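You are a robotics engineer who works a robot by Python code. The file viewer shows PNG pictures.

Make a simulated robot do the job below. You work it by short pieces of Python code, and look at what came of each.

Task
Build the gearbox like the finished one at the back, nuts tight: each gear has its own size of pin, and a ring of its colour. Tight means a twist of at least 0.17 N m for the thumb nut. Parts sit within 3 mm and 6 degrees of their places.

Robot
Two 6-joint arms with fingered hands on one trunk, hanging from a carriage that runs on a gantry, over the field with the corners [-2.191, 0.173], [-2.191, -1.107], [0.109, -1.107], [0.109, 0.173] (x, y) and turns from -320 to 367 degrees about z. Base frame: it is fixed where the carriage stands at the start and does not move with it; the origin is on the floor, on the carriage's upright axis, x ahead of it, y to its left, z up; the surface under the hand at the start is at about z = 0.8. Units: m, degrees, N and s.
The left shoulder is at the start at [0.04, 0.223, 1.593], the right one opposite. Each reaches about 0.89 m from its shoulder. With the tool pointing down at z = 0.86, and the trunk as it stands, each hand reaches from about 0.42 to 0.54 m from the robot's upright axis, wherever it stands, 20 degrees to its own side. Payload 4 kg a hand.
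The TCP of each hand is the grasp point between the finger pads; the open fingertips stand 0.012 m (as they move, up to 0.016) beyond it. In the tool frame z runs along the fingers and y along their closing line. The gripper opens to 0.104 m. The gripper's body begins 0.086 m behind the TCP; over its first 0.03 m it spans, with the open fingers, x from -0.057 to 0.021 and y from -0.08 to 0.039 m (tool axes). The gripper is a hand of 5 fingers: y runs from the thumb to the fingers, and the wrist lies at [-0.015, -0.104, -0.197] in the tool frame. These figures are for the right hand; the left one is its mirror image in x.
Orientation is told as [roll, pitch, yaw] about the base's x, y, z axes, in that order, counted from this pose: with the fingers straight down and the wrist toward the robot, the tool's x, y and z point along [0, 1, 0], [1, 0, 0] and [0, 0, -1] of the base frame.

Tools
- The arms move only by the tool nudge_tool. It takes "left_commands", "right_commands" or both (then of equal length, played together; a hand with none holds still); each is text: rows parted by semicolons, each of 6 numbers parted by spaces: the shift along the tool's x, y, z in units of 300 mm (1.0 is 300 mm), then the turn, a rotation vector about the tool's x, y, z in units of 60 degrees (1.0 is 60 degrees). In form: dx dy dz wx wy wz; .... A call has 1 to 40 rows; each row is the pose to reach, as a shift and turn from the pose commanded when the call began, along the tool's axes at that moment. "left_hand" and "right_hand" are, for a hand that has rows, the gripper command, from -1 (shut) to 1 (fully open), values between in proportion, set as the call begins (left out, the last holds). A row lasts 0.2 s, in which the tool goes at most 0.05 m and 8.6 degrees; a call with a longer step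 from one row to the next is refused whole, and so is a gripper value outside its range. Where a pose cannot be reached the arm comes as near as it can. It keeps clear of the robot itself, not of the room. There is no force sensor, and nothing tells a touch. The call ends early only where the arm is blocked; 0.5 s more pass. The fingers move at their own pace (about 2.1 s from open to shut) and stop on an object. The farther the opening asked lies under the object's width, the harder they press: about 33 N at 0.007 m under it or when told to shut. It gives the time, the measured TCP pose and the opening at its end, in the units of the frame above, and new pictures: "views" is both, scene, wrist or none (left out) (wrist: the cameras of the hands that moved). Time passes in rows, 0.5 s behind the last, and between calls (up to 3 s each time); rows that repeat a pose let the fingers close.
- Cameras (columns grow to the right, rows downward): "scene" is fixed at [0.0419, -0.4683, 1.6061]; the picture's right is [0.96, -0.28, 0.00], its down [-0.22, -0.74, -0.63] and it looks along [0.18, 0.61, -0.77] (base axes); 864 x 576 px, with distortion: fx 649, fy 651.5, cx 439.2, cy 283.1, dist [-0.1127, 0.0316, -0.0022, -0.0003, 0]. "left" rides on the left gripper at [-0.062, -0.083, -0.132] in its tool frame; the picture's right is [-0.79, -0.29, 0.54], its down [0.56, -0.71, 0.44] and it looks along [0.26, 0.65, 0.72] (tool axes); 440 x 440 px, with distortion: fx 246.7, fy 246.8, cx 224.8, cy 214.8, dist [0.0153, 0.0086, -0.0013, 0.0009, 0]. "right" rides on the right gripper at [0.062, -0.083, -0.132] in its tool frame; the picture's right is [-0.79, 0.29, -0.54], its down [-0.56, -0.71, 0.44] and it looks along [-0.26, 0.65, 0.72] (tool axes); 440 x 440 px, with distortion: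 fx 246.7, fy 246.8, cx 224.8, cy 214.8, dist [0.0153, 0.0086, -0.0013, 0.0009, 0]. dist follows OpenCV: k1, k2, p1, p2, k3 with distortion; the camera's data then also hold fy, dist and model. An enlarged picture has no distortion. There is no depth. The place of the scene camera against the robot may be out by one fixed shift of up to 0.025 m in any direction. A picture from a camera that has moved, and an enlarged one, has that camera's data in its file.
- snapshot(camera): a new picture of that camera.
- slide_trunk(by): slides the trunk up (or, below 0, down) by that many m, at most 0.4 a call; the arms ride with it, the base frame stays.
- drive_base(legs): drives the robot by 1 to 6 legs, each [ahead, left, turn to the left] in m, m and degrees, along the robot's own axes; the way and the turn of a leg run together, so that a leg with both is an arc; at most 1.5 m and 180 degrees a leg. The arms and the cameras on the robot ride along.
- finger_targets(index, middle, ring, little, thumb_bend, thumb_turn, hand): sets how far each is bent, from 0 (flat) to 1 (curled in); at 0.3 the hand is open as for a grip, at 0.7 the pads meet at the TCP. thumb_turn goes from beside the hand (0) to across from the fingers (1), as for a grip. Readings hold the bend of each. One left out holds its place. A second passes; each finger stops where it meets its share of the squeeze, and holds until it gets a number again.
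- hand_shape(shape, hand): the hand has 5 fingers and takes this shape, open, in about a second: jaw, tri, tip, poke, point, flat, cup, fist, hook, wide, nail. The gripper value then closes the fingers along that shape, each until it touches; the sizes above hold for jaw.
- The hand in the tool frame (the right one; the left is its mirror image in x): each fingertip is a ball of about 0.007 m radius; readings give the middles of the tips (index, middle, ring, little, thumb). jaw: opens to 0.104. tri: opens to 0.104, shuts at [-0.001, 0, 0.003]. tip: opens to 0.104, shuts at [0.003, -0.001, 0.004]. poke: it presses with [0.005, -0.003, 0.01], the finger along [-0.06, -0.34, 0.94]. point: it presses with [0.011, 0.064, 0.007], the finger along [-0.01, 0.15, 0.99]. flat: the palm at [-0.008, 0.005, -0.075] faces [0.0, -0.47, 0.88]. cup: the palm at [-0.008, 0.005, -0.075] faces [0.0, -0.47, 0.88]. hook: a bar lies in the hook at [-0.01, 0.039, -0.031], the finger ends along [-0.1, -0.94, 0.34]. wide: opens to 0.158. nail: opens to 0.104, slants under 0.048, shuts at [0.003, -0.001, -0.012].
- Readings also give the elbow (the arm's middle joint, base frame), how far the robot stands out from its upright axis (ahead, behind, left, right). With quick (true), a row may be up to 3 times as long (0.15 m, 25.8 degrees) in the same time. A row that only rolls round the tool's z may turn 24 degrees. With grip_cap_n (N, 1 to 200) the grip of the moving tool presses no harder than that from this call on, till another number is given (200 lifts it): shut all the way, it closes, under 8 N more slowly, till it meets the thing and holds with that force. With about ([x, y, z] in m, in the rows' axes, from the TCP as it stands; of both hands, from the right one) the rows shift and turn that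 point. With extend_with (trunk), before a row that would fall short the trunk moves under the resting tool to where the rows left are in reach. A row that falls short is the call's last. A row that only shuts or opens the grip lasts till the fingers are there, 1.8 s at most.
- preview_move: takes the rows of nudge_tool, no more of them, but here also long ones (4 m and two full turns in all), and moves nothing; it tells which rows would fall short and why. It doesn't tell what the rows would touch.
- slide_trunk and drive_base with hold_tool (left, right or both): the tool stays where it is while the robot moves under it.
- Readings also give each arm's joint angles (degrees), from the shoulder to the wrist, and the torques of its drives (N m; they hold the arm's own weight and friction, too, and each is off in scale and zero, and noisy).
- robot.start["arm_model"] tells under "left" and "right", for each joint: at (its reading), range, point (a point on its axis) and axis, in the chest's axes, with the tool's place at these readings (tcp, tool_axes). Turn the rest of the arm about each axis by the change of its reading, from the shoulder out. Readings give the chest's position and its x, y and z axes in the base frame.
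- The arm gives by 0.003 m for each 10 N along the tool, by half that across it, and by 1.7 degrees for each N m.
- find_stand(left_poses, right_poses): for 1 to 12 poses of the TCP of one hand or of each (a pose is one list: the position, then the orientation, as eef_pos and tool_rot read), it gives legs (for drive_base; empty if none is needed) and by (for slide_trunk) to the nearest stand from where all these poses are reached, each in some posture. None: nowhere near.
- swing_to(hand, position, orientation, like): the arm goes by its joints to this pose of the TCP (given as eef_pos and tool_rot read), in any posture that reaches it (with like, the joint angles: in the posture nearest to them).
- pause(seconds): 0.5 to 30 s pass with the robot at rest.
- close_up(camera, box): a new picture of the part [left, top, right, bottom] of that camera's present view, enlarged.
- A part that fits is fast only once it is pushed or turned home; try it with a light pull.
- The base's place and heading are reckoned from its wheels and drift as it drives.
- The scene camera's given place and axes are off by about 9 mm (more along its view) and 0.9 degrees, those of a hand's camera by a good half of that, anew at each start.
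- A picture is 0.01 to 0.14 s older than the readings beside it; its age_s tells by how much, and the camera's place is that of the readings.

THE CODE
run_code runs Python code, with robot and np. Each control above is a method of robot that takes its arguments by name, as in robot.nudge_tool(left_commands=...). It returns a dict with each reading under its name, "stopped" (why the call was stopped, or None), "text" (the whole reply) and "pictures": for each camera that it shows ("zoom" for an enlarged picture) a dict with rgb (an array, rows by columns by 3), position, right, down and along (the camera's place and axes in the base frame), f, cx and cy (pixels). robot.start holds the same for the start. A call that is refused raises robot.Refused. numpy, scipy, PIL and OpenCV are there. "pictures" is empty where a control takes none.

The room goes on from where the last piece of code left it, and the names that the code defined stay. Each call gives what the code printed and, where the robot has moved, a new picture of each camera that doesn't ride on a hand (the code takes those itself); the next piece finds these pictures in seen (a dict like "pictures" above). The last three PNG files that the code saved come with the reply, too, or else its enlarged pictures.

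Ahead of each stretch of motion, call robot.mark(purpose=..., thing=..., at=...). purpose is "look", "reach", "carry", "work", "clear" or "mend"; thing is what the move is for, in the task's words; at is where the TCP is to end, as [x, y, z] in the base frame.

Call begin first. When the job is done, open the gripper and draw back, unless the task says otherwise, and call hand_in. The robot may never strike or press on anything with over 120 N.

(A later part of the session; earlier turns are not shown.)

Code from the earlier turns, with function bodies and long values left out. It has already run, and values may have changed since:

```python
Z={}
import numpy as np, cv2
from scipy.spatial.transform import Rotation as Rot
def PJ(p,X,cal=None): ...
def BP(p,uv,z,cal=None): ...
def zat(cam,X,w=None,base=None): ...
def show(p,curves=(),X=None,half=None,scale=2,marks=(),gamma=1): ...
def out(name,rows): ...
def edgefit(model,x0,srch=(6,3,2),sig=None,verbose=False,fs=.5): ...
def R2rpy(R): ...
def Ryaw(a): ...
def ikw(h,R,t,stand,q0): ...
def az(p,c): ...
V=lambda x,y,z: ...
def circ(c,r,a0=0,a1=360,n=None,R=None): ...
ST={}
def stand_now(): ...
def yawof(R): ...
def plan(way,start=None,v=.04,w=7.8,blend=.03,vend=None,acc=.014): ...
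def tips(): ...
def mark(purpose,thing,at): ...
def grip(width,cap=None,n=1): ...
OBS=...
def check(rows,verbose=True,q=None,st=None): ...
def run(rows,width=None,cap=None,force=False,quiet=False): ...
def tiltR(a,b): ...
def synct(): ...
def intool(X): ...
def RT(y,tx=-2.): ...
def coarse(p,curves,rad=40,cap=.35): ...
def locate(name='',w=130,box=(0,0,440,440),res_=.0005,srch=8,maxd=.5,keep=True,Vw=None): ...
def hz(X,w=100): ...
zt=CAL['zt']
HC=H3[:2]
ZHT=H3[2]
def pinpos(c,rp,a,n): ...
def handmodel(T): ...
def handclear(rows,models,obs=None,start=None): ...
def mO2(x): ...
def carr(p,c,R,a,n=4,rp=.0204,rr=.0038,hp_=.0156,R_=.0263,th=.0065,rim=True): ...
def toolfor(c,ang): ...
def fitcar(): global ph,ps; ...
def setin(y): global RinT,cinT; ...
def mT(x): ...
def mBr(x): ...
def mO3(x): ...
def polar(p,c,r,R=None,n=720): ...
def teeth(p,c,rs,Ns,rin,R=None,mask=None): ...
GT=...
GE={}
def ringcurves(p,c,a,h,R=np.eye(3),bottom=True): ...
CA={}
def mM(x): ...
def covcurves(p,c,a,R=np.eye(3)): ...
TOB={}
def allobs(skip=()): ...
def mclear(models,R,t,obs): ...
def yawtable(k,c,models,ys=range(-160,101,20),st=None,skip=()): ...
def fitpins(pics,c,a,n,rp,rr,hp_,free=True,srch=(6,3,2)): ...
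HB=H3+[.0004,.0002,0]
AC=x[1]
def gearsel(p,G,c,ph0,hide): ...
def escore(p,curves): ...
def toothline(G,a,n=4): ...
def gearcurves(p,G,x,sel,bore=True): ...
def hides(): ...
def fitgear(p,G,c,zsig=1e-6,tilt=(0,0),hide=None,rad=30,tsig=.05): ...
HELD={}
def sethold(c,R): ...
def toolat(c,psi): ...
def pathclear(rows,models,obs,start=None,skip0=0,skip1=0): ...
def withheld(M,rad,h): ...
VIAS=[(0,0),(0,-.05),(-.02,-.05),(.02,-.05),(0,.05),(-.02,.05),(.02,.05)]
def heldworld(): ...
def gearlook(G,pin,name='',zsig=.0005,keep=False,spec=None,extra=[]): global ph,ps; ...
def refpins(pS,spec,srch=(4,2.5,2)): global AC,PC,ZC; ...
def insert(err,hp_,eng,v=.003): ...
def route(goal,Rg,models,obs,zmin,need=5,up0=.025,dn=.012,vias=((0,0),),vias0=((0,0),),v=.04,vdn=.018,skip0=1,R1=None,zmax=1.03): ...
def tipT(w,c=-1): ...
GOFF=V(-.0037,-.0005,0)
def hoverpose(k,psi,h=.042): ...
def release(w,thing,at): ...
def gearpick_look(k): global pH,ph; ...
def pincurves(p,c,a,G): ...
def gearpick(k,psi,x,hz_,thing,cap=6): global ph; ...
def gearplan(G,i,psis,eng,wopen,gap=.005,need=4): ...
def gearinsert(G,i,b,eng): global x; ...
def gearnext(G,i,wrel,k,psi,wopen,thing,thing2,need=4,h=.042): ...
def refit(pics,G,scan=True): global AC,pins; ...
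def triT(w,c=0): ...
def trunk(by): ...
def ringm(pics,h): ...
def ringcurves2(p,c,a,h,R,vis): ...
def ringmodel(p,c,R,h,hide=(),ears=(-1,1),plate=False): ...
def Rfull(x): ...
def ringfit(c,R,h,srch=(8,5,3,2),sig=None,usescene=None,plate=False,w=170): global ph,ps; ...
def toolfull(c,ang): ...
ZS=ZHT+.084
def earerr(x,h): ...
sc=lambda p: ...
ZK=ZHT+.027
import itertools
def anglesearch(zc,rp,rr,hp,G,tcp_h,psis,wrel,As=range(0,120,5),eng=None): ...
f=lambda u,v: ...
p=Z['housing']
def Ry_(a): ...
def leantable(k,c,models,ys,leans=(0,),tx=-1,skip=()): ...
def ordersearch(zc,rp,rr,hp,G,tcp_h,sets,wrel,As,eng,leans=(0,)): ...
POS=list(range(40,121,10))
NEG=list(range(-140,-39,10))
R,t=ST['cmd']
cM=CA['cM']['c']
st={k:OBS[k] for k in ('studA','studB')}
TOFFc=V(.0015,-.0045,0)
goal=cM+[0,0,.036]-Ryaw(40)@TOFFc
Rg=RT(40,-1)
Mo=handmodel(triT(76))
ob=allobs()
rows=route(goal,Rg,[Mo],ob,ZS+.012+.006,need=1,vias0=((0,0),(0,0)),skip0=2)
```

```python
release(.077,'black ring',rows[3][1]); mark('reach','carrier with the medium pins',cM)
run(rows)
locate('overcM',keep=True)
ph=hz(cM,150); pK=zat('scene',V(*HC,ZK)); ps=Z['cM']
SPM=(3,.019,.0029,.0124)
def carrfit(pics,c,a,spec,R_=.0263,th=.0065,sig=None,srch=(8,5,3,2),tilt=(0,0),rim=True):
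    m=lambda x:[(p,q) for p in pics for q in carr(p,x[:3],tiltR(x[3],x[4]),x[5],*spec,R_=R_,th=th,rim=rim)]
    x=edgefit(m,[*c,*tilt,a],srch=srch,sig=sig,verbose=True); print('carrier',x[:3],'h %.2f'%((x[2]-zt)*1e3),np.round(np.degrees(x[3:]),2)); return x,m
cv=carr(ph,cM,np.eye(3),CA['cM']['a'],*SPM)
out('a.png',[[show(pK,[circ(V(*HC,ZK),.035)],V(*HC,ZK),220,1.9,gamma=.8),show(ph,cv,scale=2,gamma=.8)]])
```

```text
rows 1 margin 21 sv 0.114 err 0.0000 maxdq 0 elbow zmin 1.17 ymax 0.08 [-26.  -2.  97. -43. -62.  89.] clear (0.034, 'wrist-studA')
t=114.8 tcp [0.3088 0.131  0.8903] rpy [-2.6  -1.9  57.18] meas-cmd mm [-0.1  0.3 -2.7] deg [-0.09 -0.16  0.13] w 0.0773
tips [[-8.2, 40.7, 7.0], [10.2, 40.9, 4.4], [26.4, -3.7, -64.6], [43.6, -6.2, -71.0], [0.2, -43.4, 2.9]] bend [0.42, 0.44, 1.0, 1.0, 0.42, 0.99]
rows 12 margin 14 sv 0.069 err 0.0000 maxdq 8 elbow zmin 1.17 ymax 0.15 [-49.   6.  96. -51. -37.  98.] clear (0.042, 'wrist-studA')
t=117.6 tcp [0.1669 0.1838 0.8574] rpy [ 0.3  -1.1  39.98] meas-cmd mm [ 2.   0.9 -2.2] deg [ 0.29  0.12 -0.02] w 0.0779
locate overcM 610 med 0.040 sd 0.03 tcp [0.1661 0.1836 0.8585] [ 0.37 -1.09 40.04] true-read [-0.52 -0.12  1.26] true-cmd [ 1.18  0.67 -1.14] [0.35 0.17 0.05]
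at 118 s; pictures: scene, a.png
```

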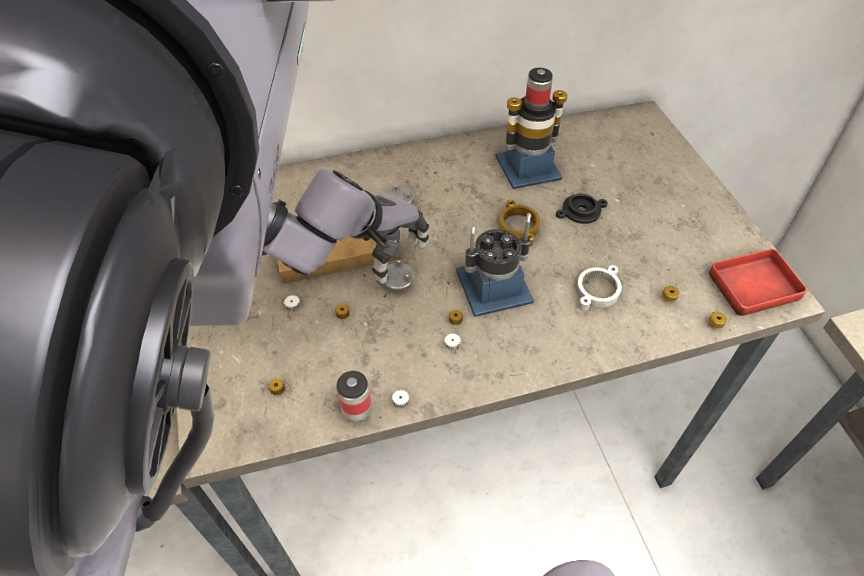

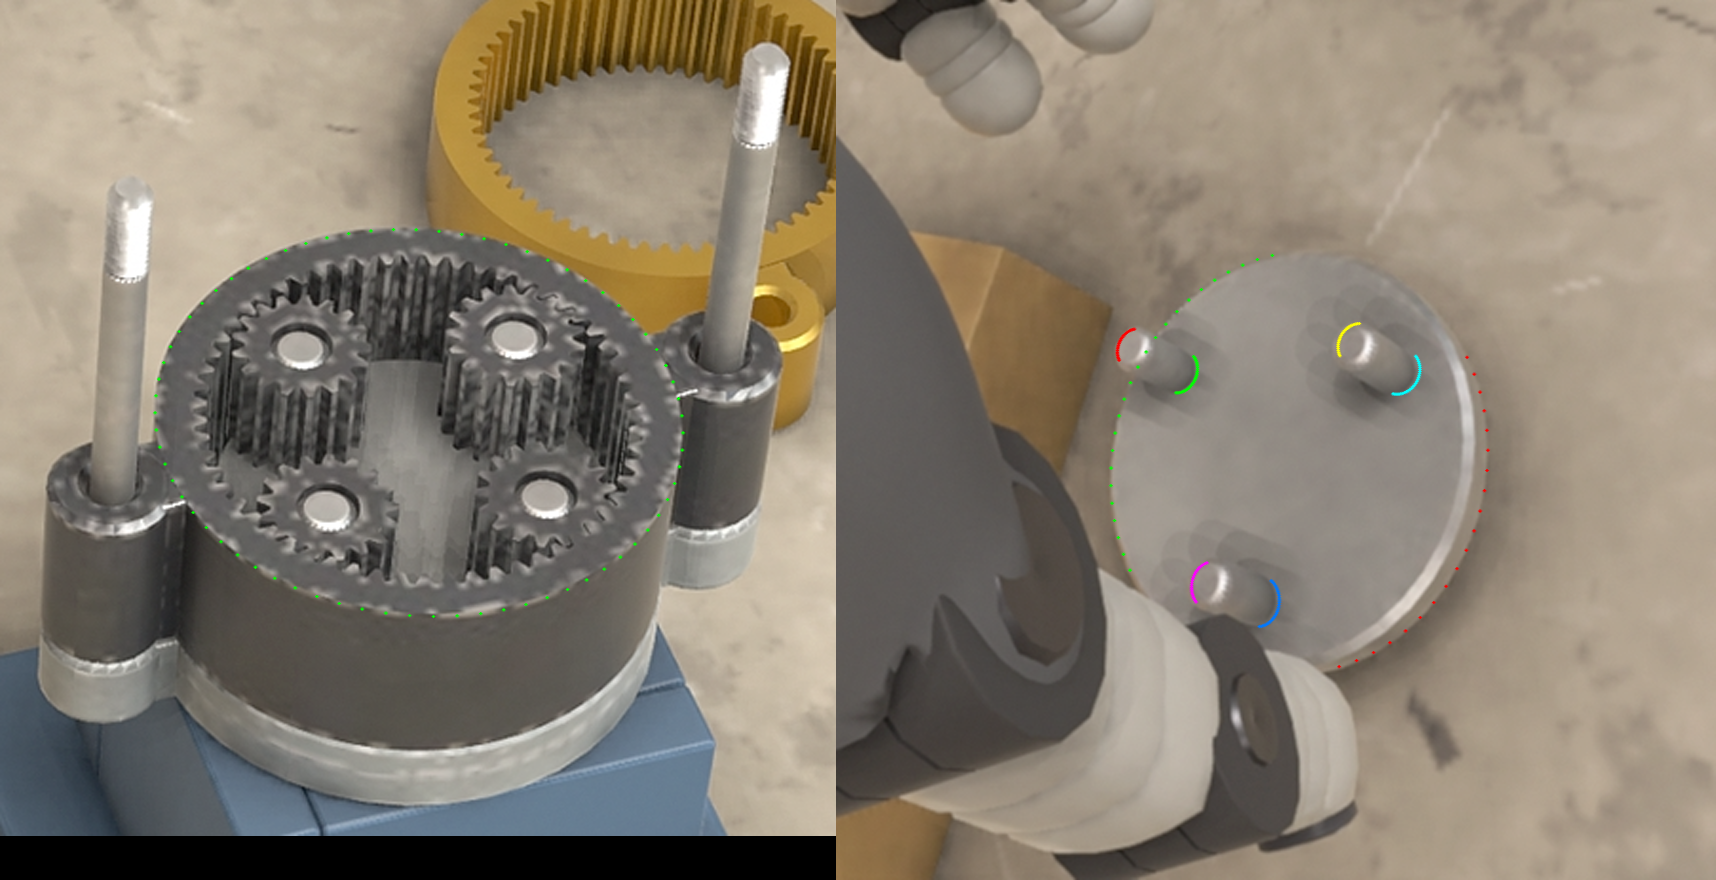

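```python
x,m=carrfit([ph,ps],cM,CA['cM']['a'],SPM,sig=[1,1,1,1e-5,1e-5,1]); print((x[:3]-cM)*1e3)
m2=lambda x:[(p,q) for p in (ph,ps) for q in carr(p,x[:3],np.eye(3),x[3],3,x[4],x[5],x[6],R_=x[7],th=x[8])]
y=edgefit(m2,[*x[:3],x[5],.019,.0029,.0124,.0263,.0065],srch=(4,3,2),verbose=True); print(y[:3],(y[2]-zt)*1e3,np.degrees(y[3]),y[4:]*1e3)
out('a.png',[[show(ps,[q for p,q in m2(y) if p is ps],cM,140,3,gamma=.8),show(ph,[q for p,q in m2(y) if p is ph],cM,140,3,gamma=.8)]])
```

```text
median res px 0.35
carrier [0.1606 0.1824 0.8222] h 20.60 [ 0.   -0.   70.28]
[ 0.1381  1.2097 -1.4046]
median res px 0.32
[0.1606 0.182  0.8224] 20.78951795871664 70.37320463172381 [19.0291  2.6474 12.978  26.3224  6.8332]
at 118 s; pictures: a.png
```

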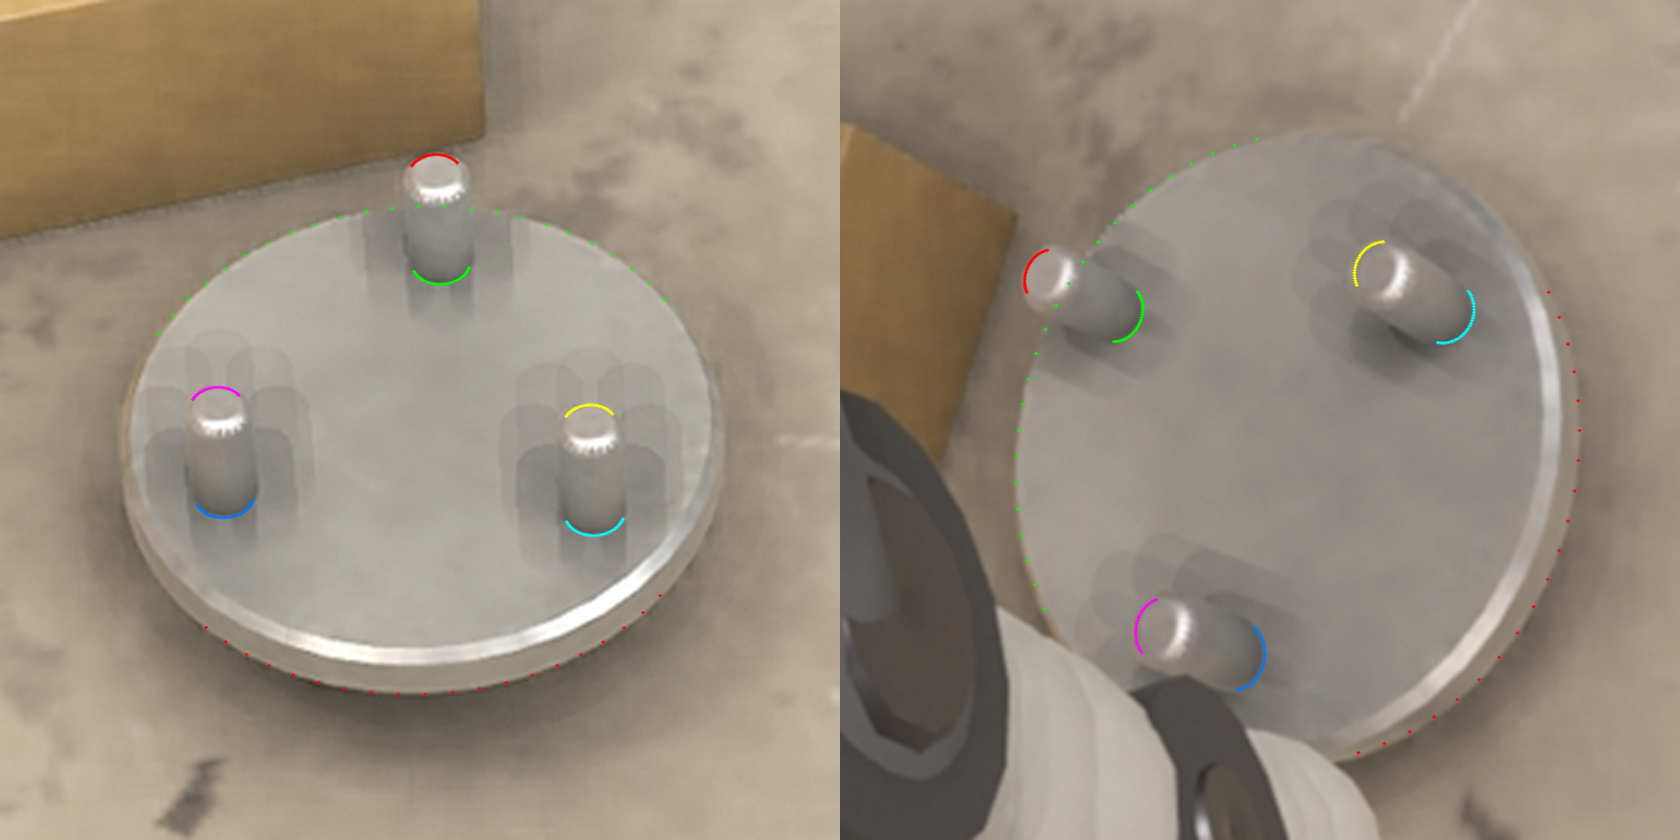

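```python
cM=(x[:3]+y[:3])/2; CA['cM']['c']=cM; SPM=(3,.019,.0028,.0127); tips(); synct()
Rg=RT(40,-1); g=cM+[0,0,-.0007]-Ryaw(40)@TOFFc
print(mclear([handmodel(triT(66,-2))],Rg,g,allobs(('cM',))))
rows=plan([(g+[0,0,.018],Rg,.012),(g,Rg,.01)],blend=.008); run(rows,width=.064); tips()
locate('',keep=False); print('disc top in tool',intool(cM)*1e3)
ph=hz(cM,150); out('a.png',[[show(ph,carr(ph,cM,np.eye(3),x[5],*SPM),scale=2,gamma=.8)]])
```

```text
tips [[-10.1, 45.4, 4.0], [10.5, 45.5, 3.4], [26.6, -6.4, -55.7], [41.9, -9.9, -61.5], [0.0, -47.5, 3.0]] bend [0.4, 0.41, 0.95, 0.96, 0.4, 0.99]
(13, 'bf16')
rows 4 margin 18 sv 0.061 err 0.0000 maxdq 3 elbow zmin 1.23 ymax 0.15 [-45.   6.  86. -57. -34. 106.] clear (0.106, 'cam-studA')
t=118.9 tcp [0.1661 0.1845 0.8212] rpy [-0.4  -1.   40.18] meas-cmd mm [ 1.1  0.6 -0.4] deg [-0.31 -0.26  0.17] w 0.0647
tips [[-9.1, 39.7, 3.5], [10.1, 39.1, 4.2], [25.8, -7.1, -54.8], [41.9, -9.9, -61.5], [0.1, -41.3, 2.8]] bend [0.46, 0.45, 0.95, 0.96, 0.45, 0.99]
locate  468 med 0.029 sd 0.02 tcp [0.1652 0.184  0.8219] [-0.36 -0.99 40.04] true-read [0.25 0.27 0.  ] true-cmd [0.2  0.1  0.27] [-0.28 -0.22  0.03]
disc top in tool [ 1.5556 -4.7061 -0.5186]
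at 119 s; pictures: scene, a.png
```

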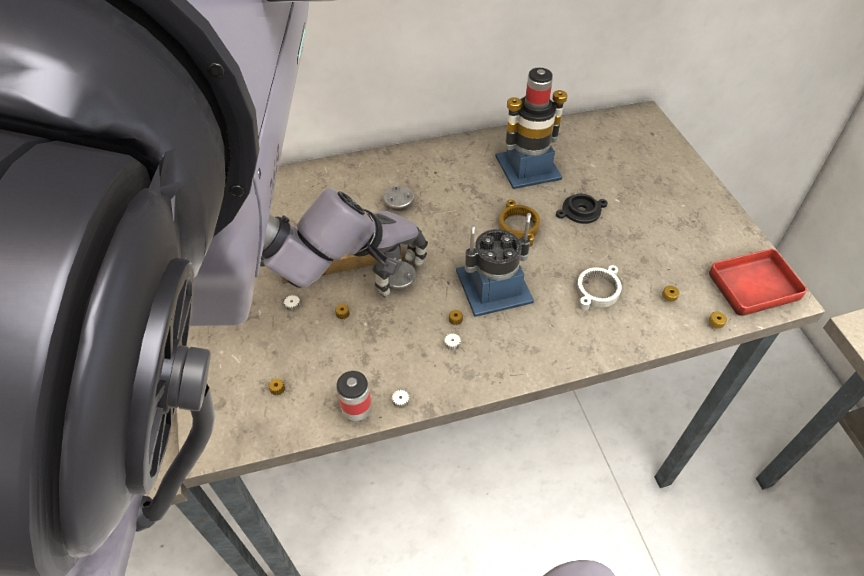

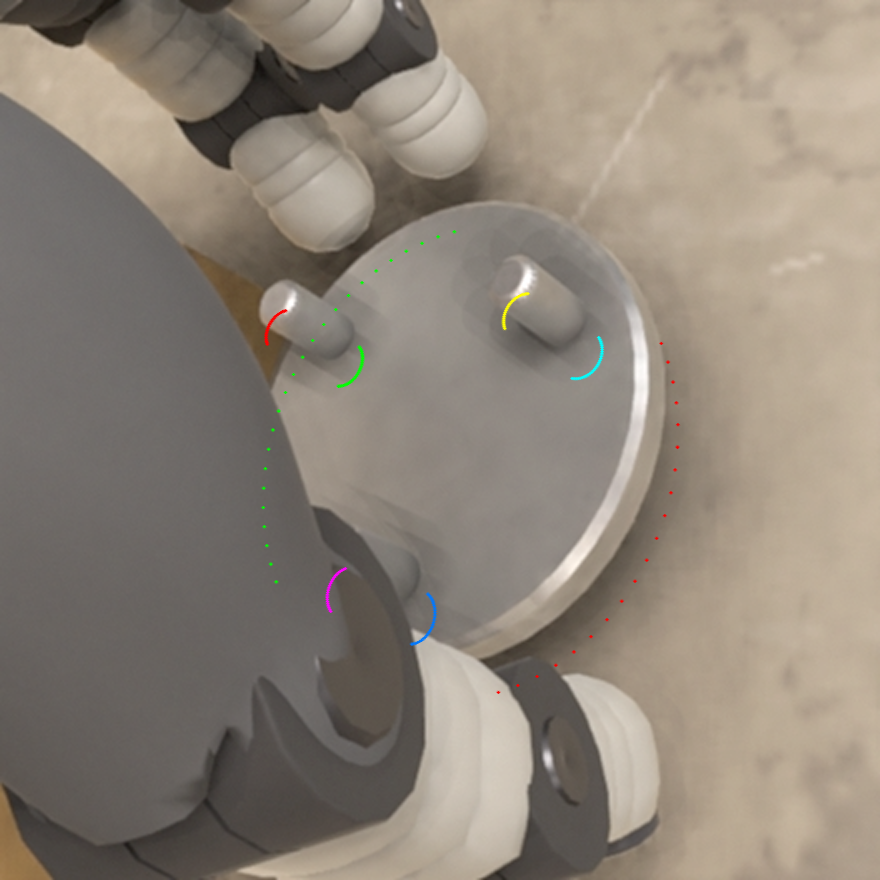

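```python
ps=zat('scene',cM)
def carrsel(p,x,spec,keep,R_=.0263,th=.0067):
    L=carr(p,x[:3],tiltR(x[3],x[4]),x[5],*spec,R_=R_,th=th); return [L[i] for i in keep]
x0=np.r_[cM,0,0,x[5]]; kh=[0,1,4,5,7]
x0[:3]=BP(ph,PJ(ph,cM)+coarse(ph,carrsel(ph,x0,SPM,kh),50),cM[2])
m=lambda x:[(ph,q) for q in carrsel(ph,x,SPM,kh)]+[(ps,q) for q in carrsel(ps,x,SPM,[4,5,7])]
x=edgefit(m,x0,srch=(8,5,3,2),verbose=True); print((x[:3]-cM)*1e3,np.degrees(x[3:]),intool(x[:3])*1e3)
out('a.png',[[show(ps,carrsel(ps,x,SPM,range(8)),cM,200,2,gamma=.8),show(ph,carrsel(ph,x,SPM,range(8)),scale=2,gamma=.8)]])
```

```text
median res px 0.28
[2.9838 2.4546 0.3409] [-0.1095  1.6577 70.4231] [ 1.5138 -0.8373 -0.7924]
at 119 s; pictures: a.png
```

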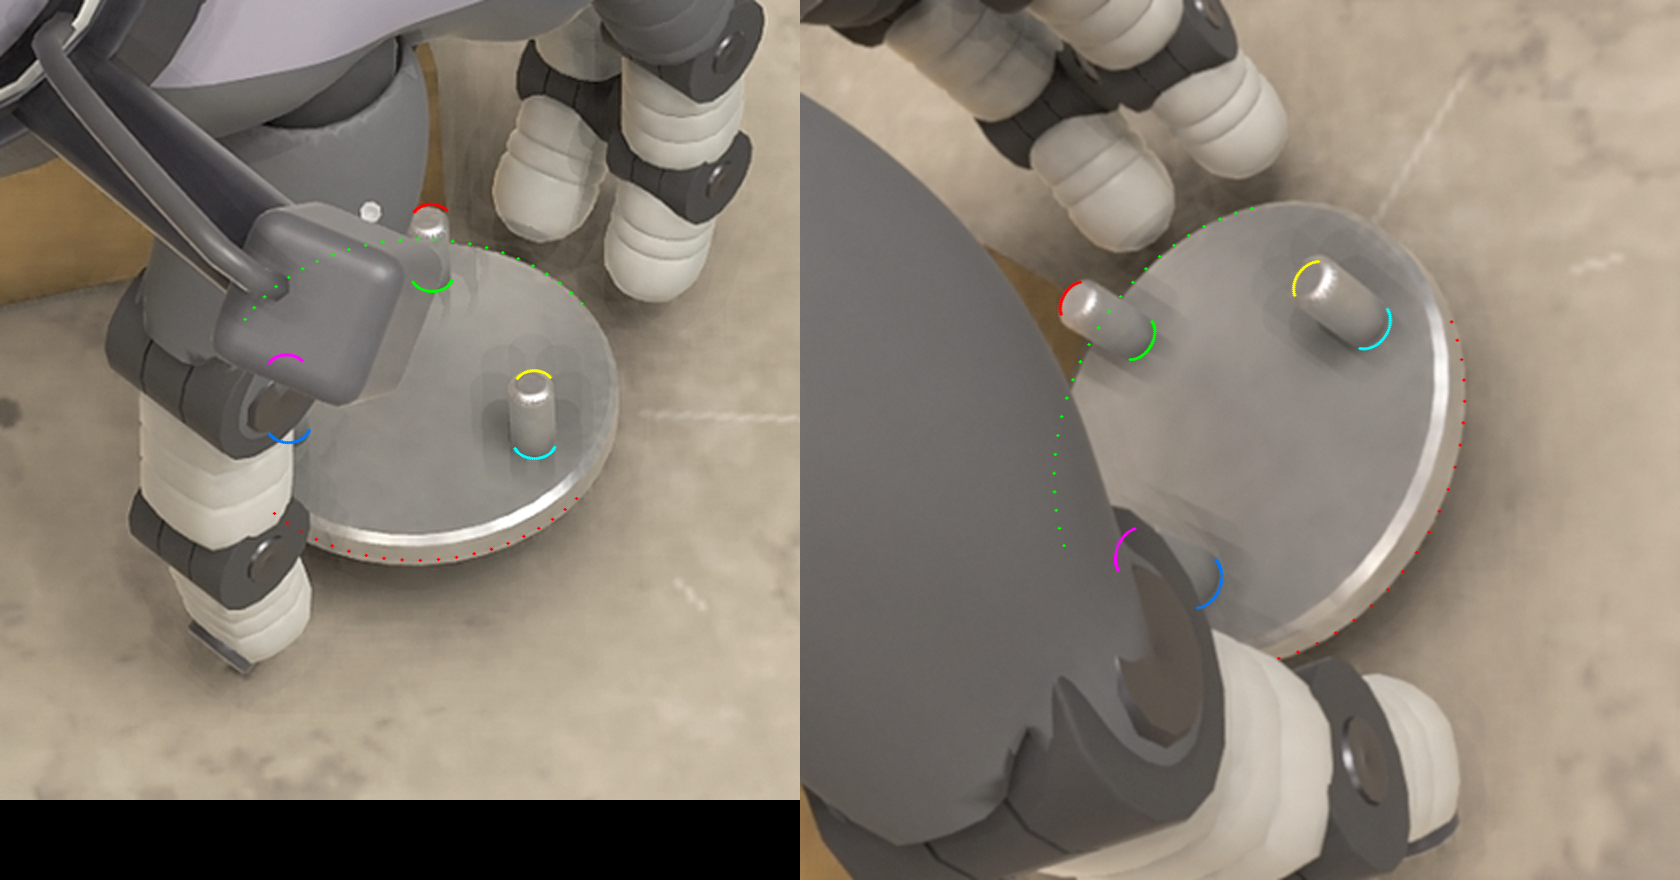

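```python
def rimarc(p,c,R,a0,a1,top,R_=.0263,th=.0067): A=az(p,c); return circ(c-R[:,2]*(.0007 if top else th-.0007),R_,A+a0,A+a1,R=R)
def m(x):
    R=tiltR(x[3],x[4]); c=x[:3]
    return [(ph,q) for q in carrsel(ph,x,SPM,[0,1,4,5])+[rimarc(ph,c,R,-50,60,0),rimarc(ph,c,R,100,185,1)]]+[(ps,q) for q in carrsel(ps,x,SPM,[4,5])+[rimarc(ps,c,R,-25,60,0),rimarc(ps,c,R,100,165,1)]]
for sg in (None,[1,1,1,1e-5,1e-5,1]):
    x0=x.copy(); x0[3:5]=0; x1=edgefit(m,x0,srch=(6,4,3,2),sig=sg,verbose=True); print((x1[:3]-cM)*1e3,np.degrees(x1[3:]),intool(x1[:3])*1e3)
    if sg is None: xa=x1
out('a.png',[[show(ps,[q for p,q in m(x1) if p is ps],cM,140,3,gamma=.8),show(ph,[q for p,q in m(x1) if p is ph],x1[:3],140,3,gamma=.8)],[show(ps,[q for p,q in m(xa) if p is ps],cM,140,3,gamma=.8),show(ph,[q for p,q in m(xa) if p is ph],x1[:3],140,3,gamma=.8)]])
```

```text
median res px 0.37
[3.0338 2.2344 0.5581] [-0.3261  1.744  70.6541] [ 1.3117 -0.9369 -1.0101]
median res px 0.48
[ 3.1612  2.6791 -0.194 ] [ 0.      0.     70.6109] [ 1.575  -0.5664 -0.2532]
at 119 s; pictures: a.png
```

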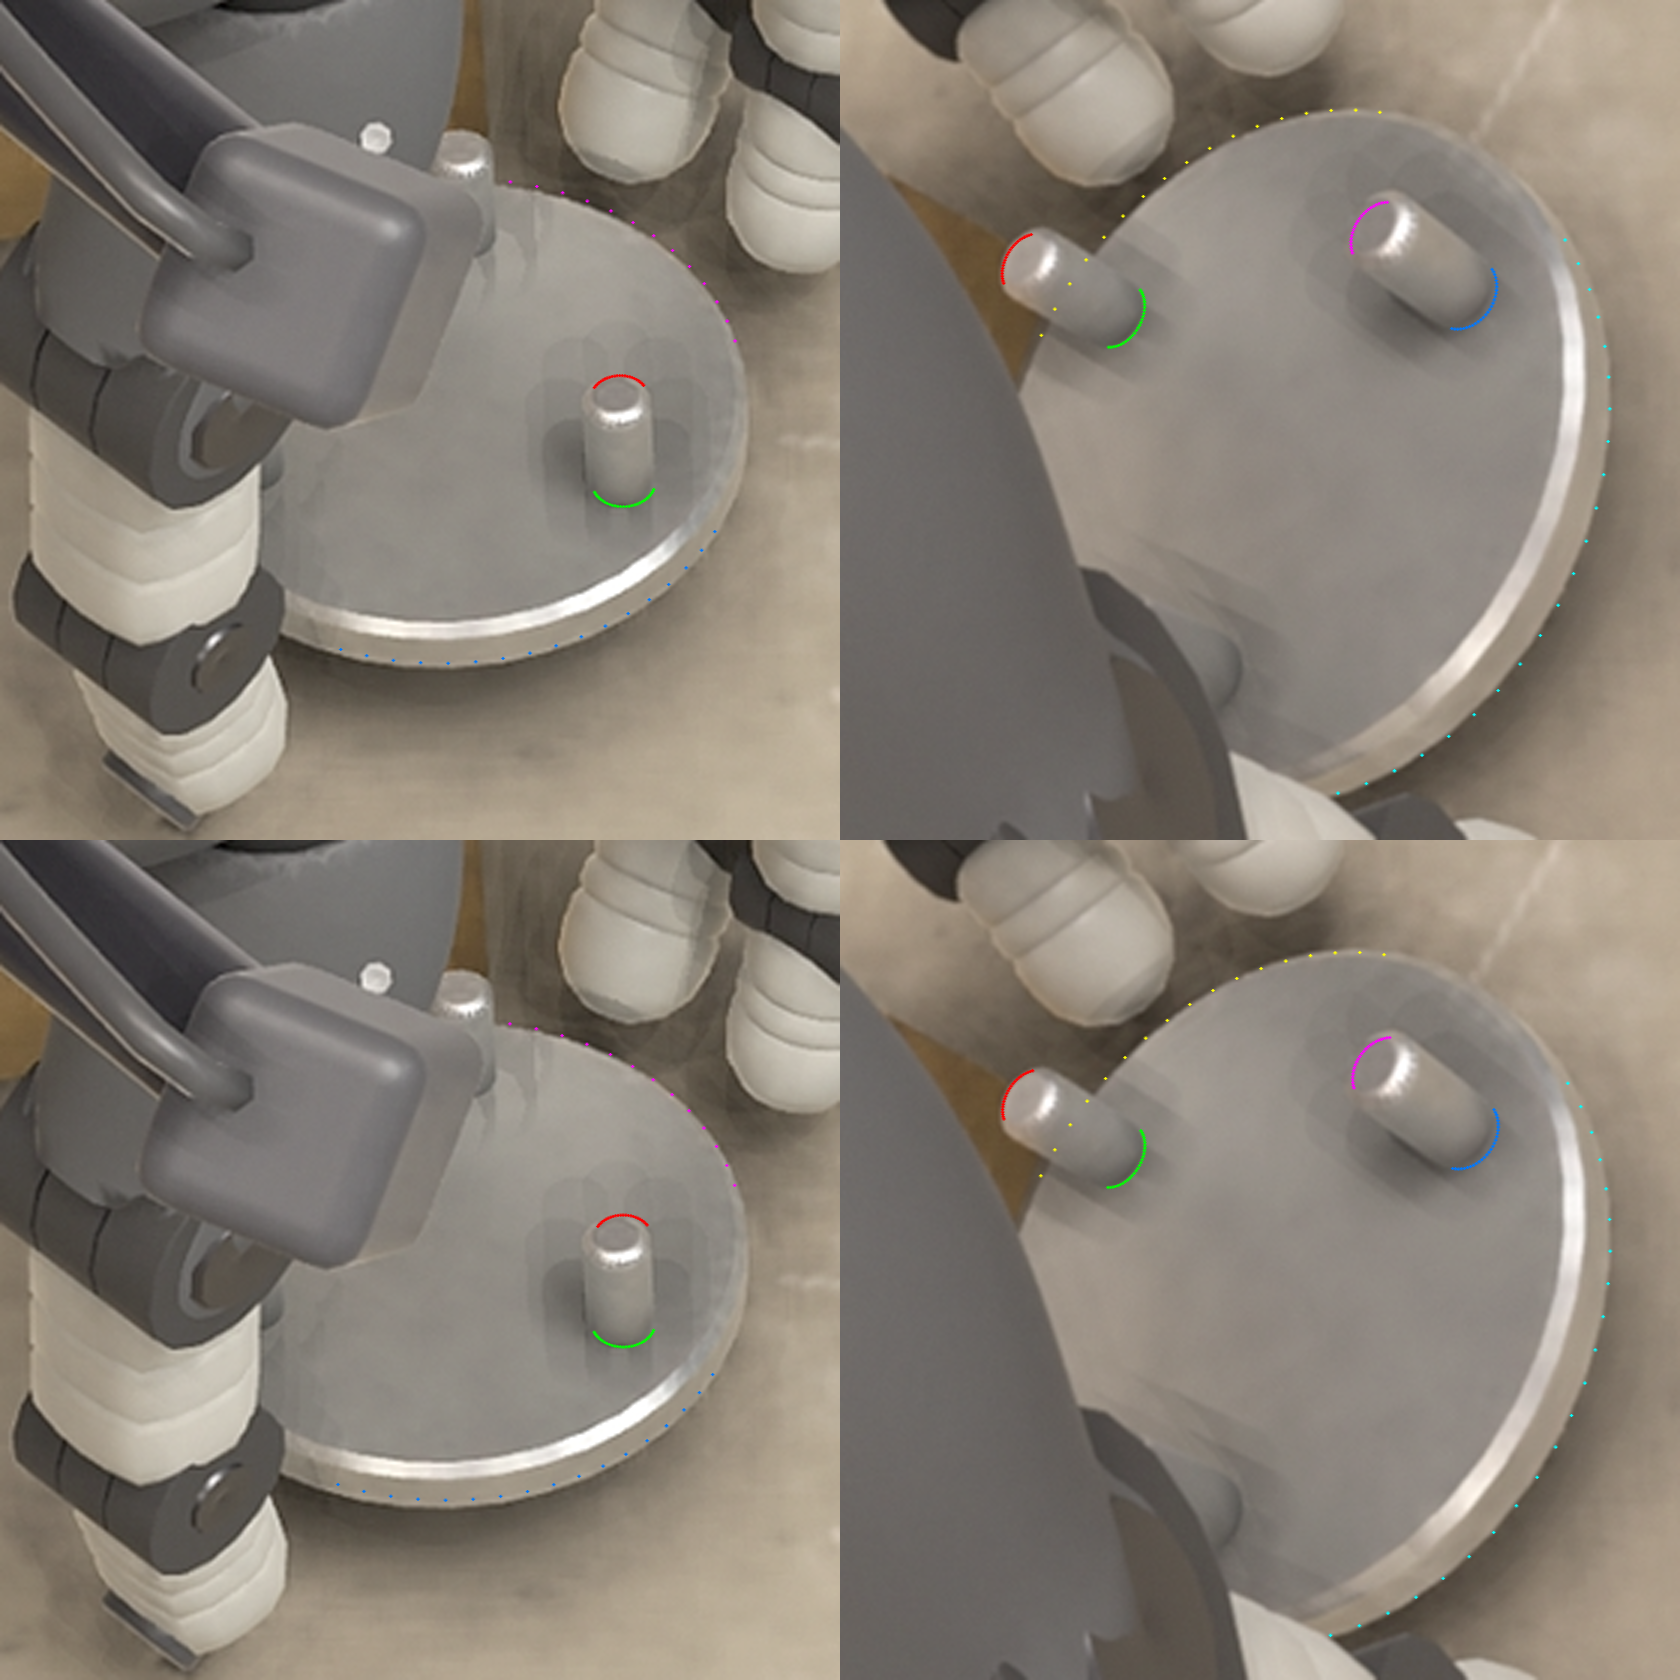

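```python
grip(0,cap=10); tips(); locate('',keep=False)
def carrheld(c,a,spec,kh,ks,arcs_h,arcs_s,tilt=(0,0),sig=None,rad=50,w=150):
    global ph,ps
    ph=hz(c,w); ps=zat('scene',c)
    def m(x):
        R=tiltR(x[3],x[4]); c=x[:3]
        return [(ph,q) for q in carrsel(ph,x,spec,kh)+[rimarc(ph,c,R,*b) for b in arcs_h]]+[(ps,q) for q in carrsel(ps,x,spec,ks)+[rimarc(ps,c,R,*b) for b in arcs_s]]
    x0=np.r_[c,tilt,a]; x0[:3]=BP(ph,PJ(ph,c)+coarse(ph,[q for p,q in m(x0) if p is ph],rad),c[2])
    x=edgefit(m,x0,srch=(8,5,3,2),sig=sig,verbose=True); print('carrier',x[:3],np.round(np.degrees(x[3:]),2),'in tool',np.round(intool(x[:3])*1e3,2))
    out('a.png',[[show(ps,carrsel(ps,x,spec,range(8)),c,170,2.4,gamma=.8),show(ph,[q for p,q in m(x) if p is ph],x[:3],170,2.4,gamma=.8)]]); return x
AH=[(-50,60,0),(100,130,1)]
x=carrheld(x1[:3],x1[5],SPM,[0,1,4,5],[4,5],AH,[(-15,60,0),(100,165,1)])
```

```text
rows 1 margin 21 sv 0.061 err 0.0000 maxdq 1 elbow zmin 1.23 ymax 0.15 [-45.   6.  86. -57. -34. 106.] clear (0.106, 'cam-studA')
t=120.5 tcp [0.1658 0.1845 0.8211] rpy [-0.4  -1.   40.28] meas-cmd mm [ 0.8  0.6 -0.5] deg [-0.31 -0.26  0.27] w 0.0466
tips [[-8.2, 29.2, 4.5], [10.2, 30.1, 4.6], [25.2, -6.3, -60.1], [42.1, -10.3, -65.3], [-0.1, -32.8, 3.2]] bend [0.53, 0.53, 0.98, 0.99, 0.51, 1.0]
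locate  488 med 0.031 sd 0.02 tcp [0.1648 0.1841 0.8218] [-0.33 -0.97 40.04] true-read [0.01 0.31 0.04] true-cmd [-0.2   0.15  0.21] [-0.27 -0.19  0.04]
median res px 0.23
carrier [0.163  0.1842 0.8226] [ 0.42  0.04 70.65] in tool [ 1.28 -1.31 -0.83]
at 120 s; pictures: scene, a.png
```

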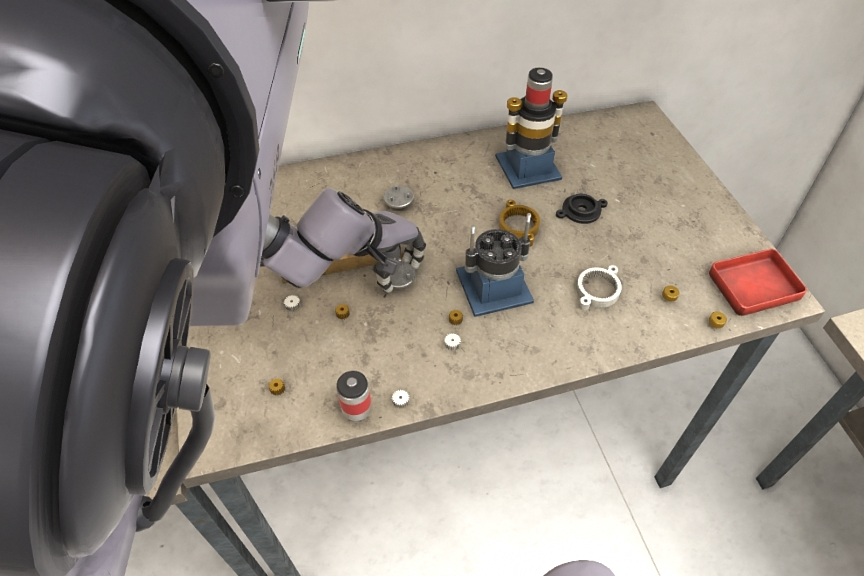

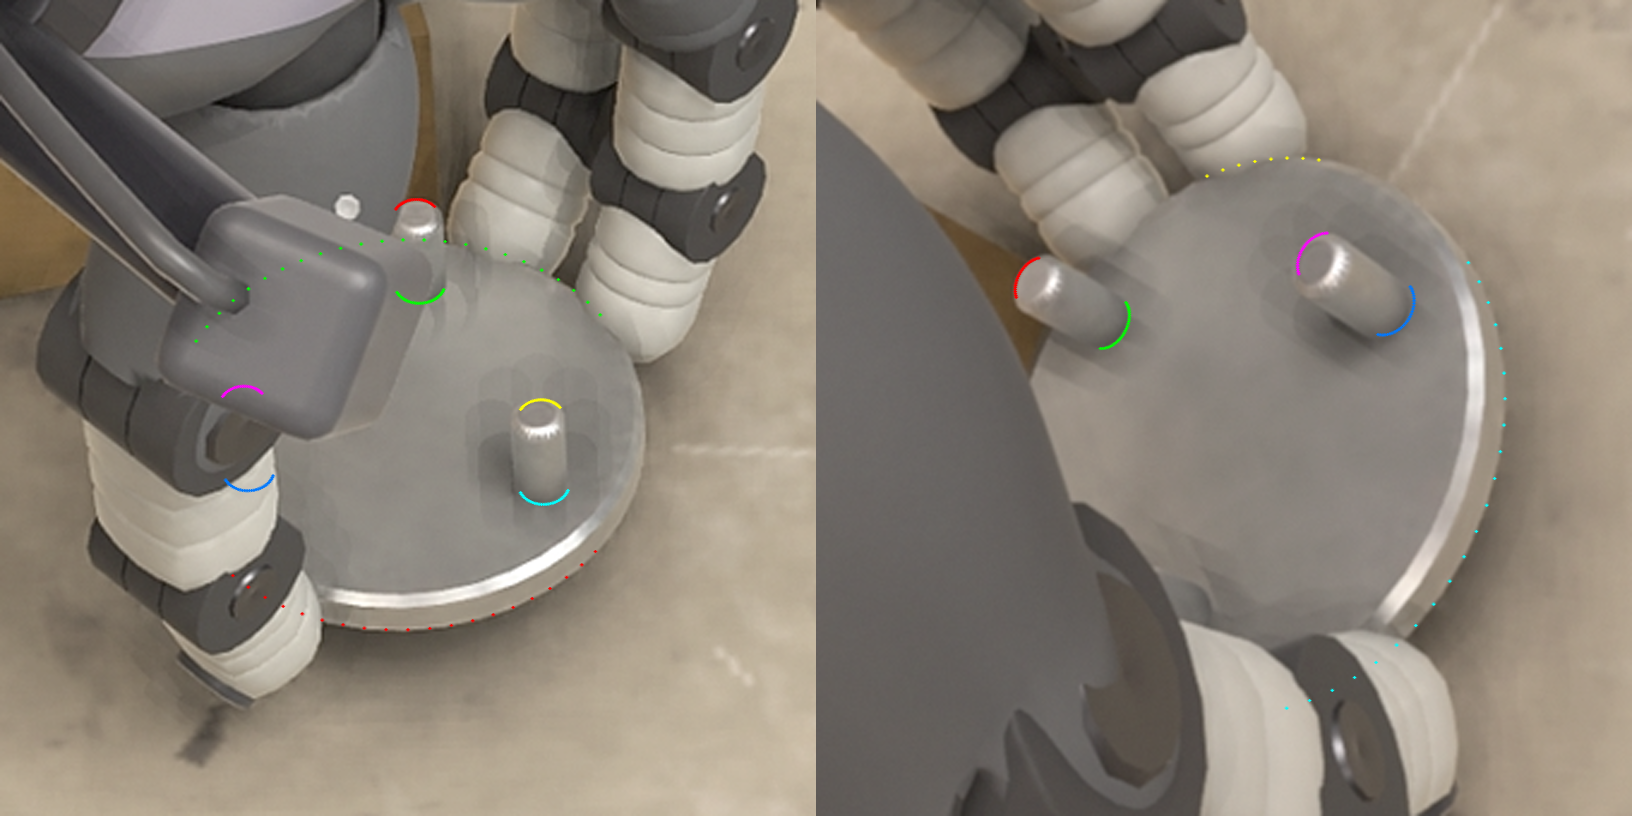

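```python
sethold(x[:3],Rfull(x)); synct(); TOB.pop('cM'); HM=.0207
def withcarrier(M,H):
    a=np.linspace(0,2*np.pi,16,endpoint=False)
    P=[HELD['c']+HELD['R']@V(r*np.cos(b),r*np.sin(b),-z) for b in a for r,z in ((.0263,0),(.0263,.0067),(.013,H))]
    return np.vstack([M[0],P]),np.r_[M[1],np.zeros(len(P))]
Mh=withcarrier(handmodel(np.array(ST['rd']['left_fingertips'])*1e3),HM)
goal,Rg=toolfull(V(*HB[:2],ZK+.005+HM),75.5); print(goal,R2rpy(Rg))
rows=route(goal,Rg,[Mh],allobs(),goal[2]+.003,need=4,dn=.004,vias=VIAS); check(rows)
for r in rows: print(r[1],round(yawof(r[0])),mclear([Mh],*r,allobs()))
```

```text
[0.31   0.1313 0.9235] [-0.6781 -0.7318 44.9016]
route z 0.927 ((0, 0), (0.02, 0.05)) clear (5, 'housing', 9) rows 10
rows 10 margin 17 sv 0.062 err 0.0000 maxdq 8 elbow zmin 1.18 ymax 0.15 [-29.  -0. 106. -37. -61.  73.] clear (0.061, 'wrist-studA')
[0.1648 0.1841 0.8307] 40 (12, 'bf16')
[0.1678 0.183  0.8514] 40 (20, 'bf16')
[0.1805 0.1784 0.8816] 41 (48, 'bf16')
[0.2012 0.174  0.9119] 41 (45, 'earA')
[0.2351 0.1738 0.9264] 42 (23, 'studA')
[0.2722 0.1766 0.9275] 42 (15, 'housing')
[0.3095 0.1788 0.9275] 43 (9, 'housing')
[0.3194 0.1549 0.9275] 44 (9, 'housing')
[0.3119 0.1361 0.9274] 45 (9, 'housing')
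[0.31   0.1313 0.9235] 45 (5, 'housing')
at 120 s; pictures: none, as the robot has not moved
```

```python
rows=route(goal,Rg,[Mh],allobs(),goal[2]+.012,need=5,dn=.004,vias=VIAS,vdn=.012)
print([mclear([Mh],*r,allobs()) for r in rows])
mark('carry','carrier with the medium pins',goal-[0,0,.013]); run(rows); tips()
locate('',keep=False); c,tl=heldworld(); Rw=ST['true'][0]@HELD['R']; print(c,np.degrees(tl))
AH=[(-42,60,0),(100,130,1)]
x=carrheld(c,np.arctan2(Rw[1,0],Rw[0,0]),SPM,[0,1,4,5],[],AH,[],tilt=tl,sig=[1,1,.0005,.02,.02,1],rad=16)
```

```text
route z 0.935 ((0, 0), (0.02, 0.05)) clear (5, 'housing', 9) rows 10
[(12, 'bf16'), (22, 'bf16'), (52, 'bf16'), (46, 'earA'), (23, 'studA'), (13, 'studA'), (14, 'studA'), (11, 'studB'), (10, 'studB'), (5, 'housing')]
rows 10 margin 17 sv 0.063 err 0.0000 maxdq 8 elbow zmin 1.18 ymax 0.15 [-29.  -0. 106. -37. -61.  73.] clear (0.061, 'wrist-studA')
t=122.9 tcp [0.3102 0.1311 0.9212] rpy [-0.7  -0.8  44.48] meas-cmd mm [ 0.2 -0.2 -2.3] deg [ 0.03 -0.06 -0.42] w 0.0452
tips [[-8.2, 29.2, 4.5], [10.2, 30.1, 4.6], [27.2, -5.4, -64.9], [42.9, -8.5, -69.7], [-0.1, -32.8, 3.2]] bend [0.53, 0.53, 1.0, 1.0, 0.53, 1.0]
locate  826 med 0.038 sd 0.02 tcp [0.3098 0.1305 0.9236] [-0.58 -0.77 44.44] true-read [-0.28 -0.49  0.39] true-cmd [-0.13 -0.82  0.06] [ 0.1   0.04 -0.46]
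[0.308  0.1304 0.9244] [0.0992 0.0402]
median res px 0.26
carrier [0.3071 0.1294 0.9251] [-2.25 -0.64 73.84] in tool [ 1.16 -2.69 -1.61]
at 123 s; pictures: scene, a.png
```

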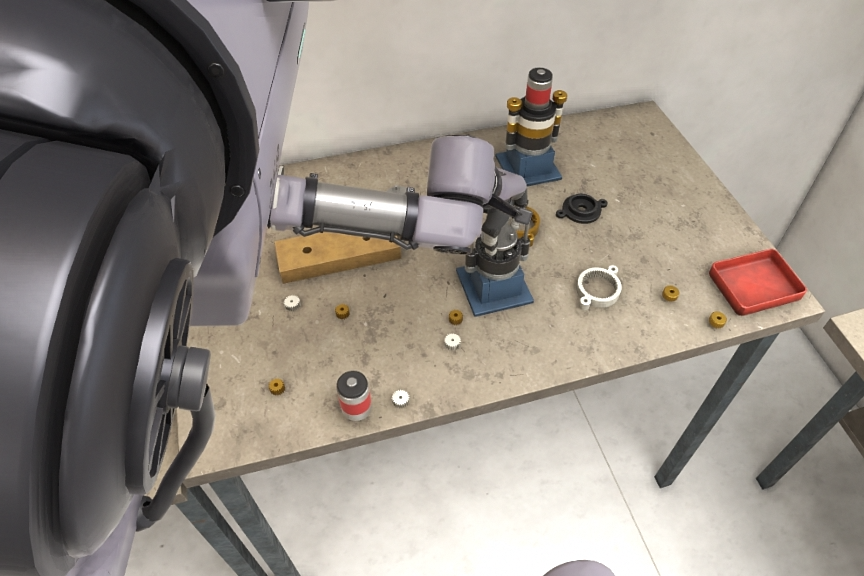

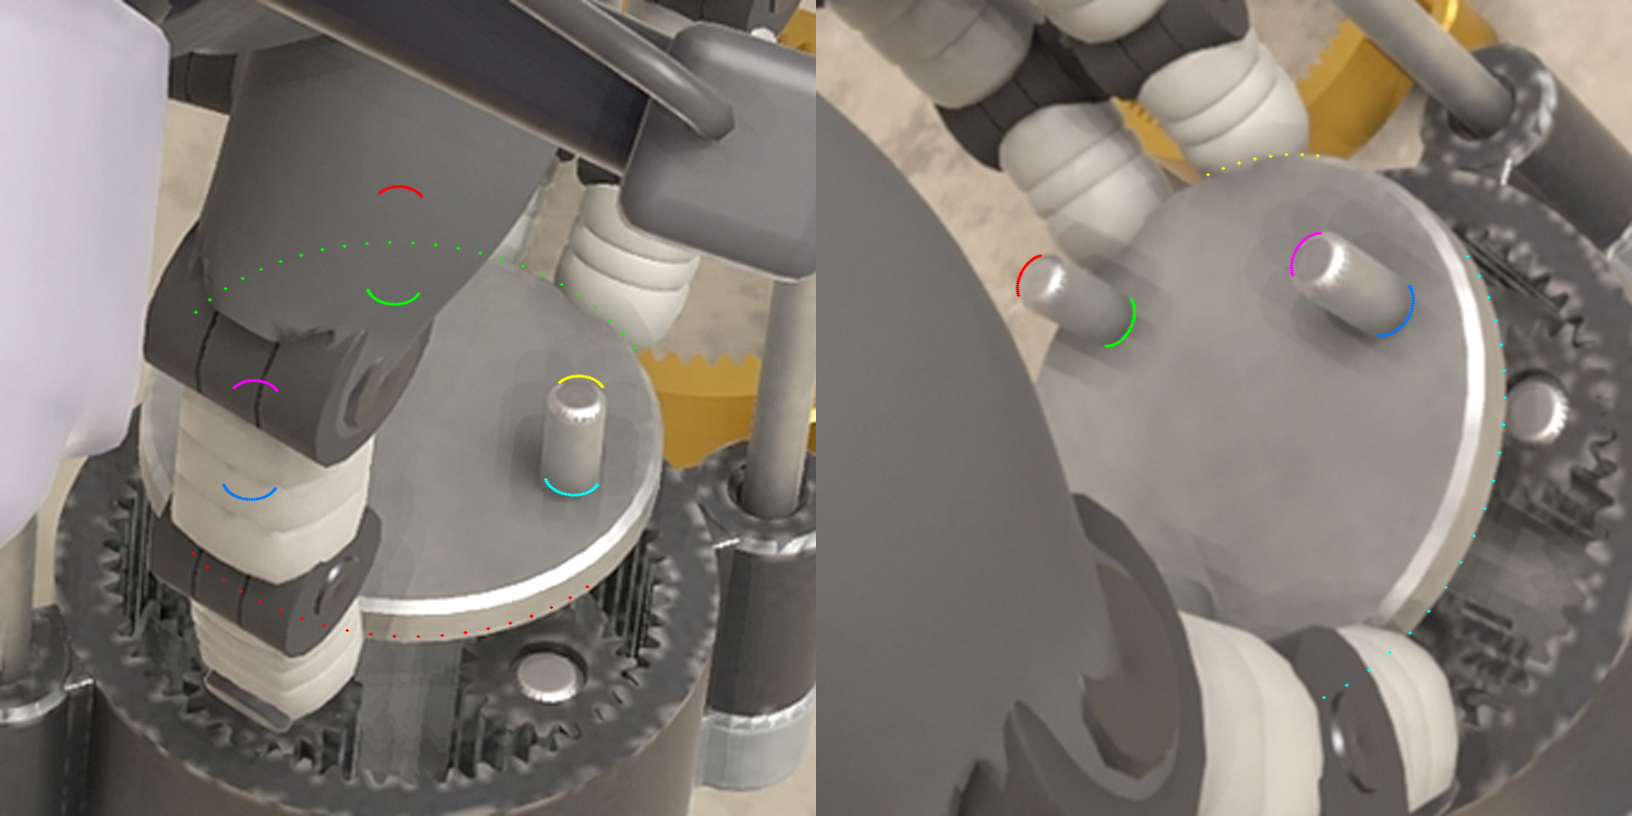

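```python
x=carrheld(c,np.arctan2(Rw[1,0],Rw[0,0]),SPM,[0,1,4,5],[4,5],AH,[(-8,65,0),(100,150,1)],tilt=tl,sig=[1,1,.002,.03,.03,1],rad=16)
R_=Rfull(x); print('sun bottom - axis',(x[:3]-R_[:,2]*HM-V(*HB[:2],ZK))*1e3)
# planets' centre from the scene picture taken after the ring was set
P4=pinpos(V(*HB[:2],ZK),.0205,AC,4)
mm=lambda y:[(pK,circ(q,.00421)) for q in pinpos(V(y[0],y[1],ZK-.0001),.0205,y[2],4)]
y=edgefit(mm,[*HB[:2],AC],srch=(4,2),verbose=True); print((y[:2]-HB[:2])*1e3,np.degrees(y[2]))
```

```text
median res px 0.27
carrier [0.3074 0.1304 0.9236] [-0.73  0.05 74.55] in tool [ 1.67 -1.73 -0.1 ]
sun bottom - axis [-0.7161 -1.0915  4.3214]
median res px 0.19
[ 0.0656 -0.485 ] -57.098880104888465
at 123 s; pictures: a.png
```

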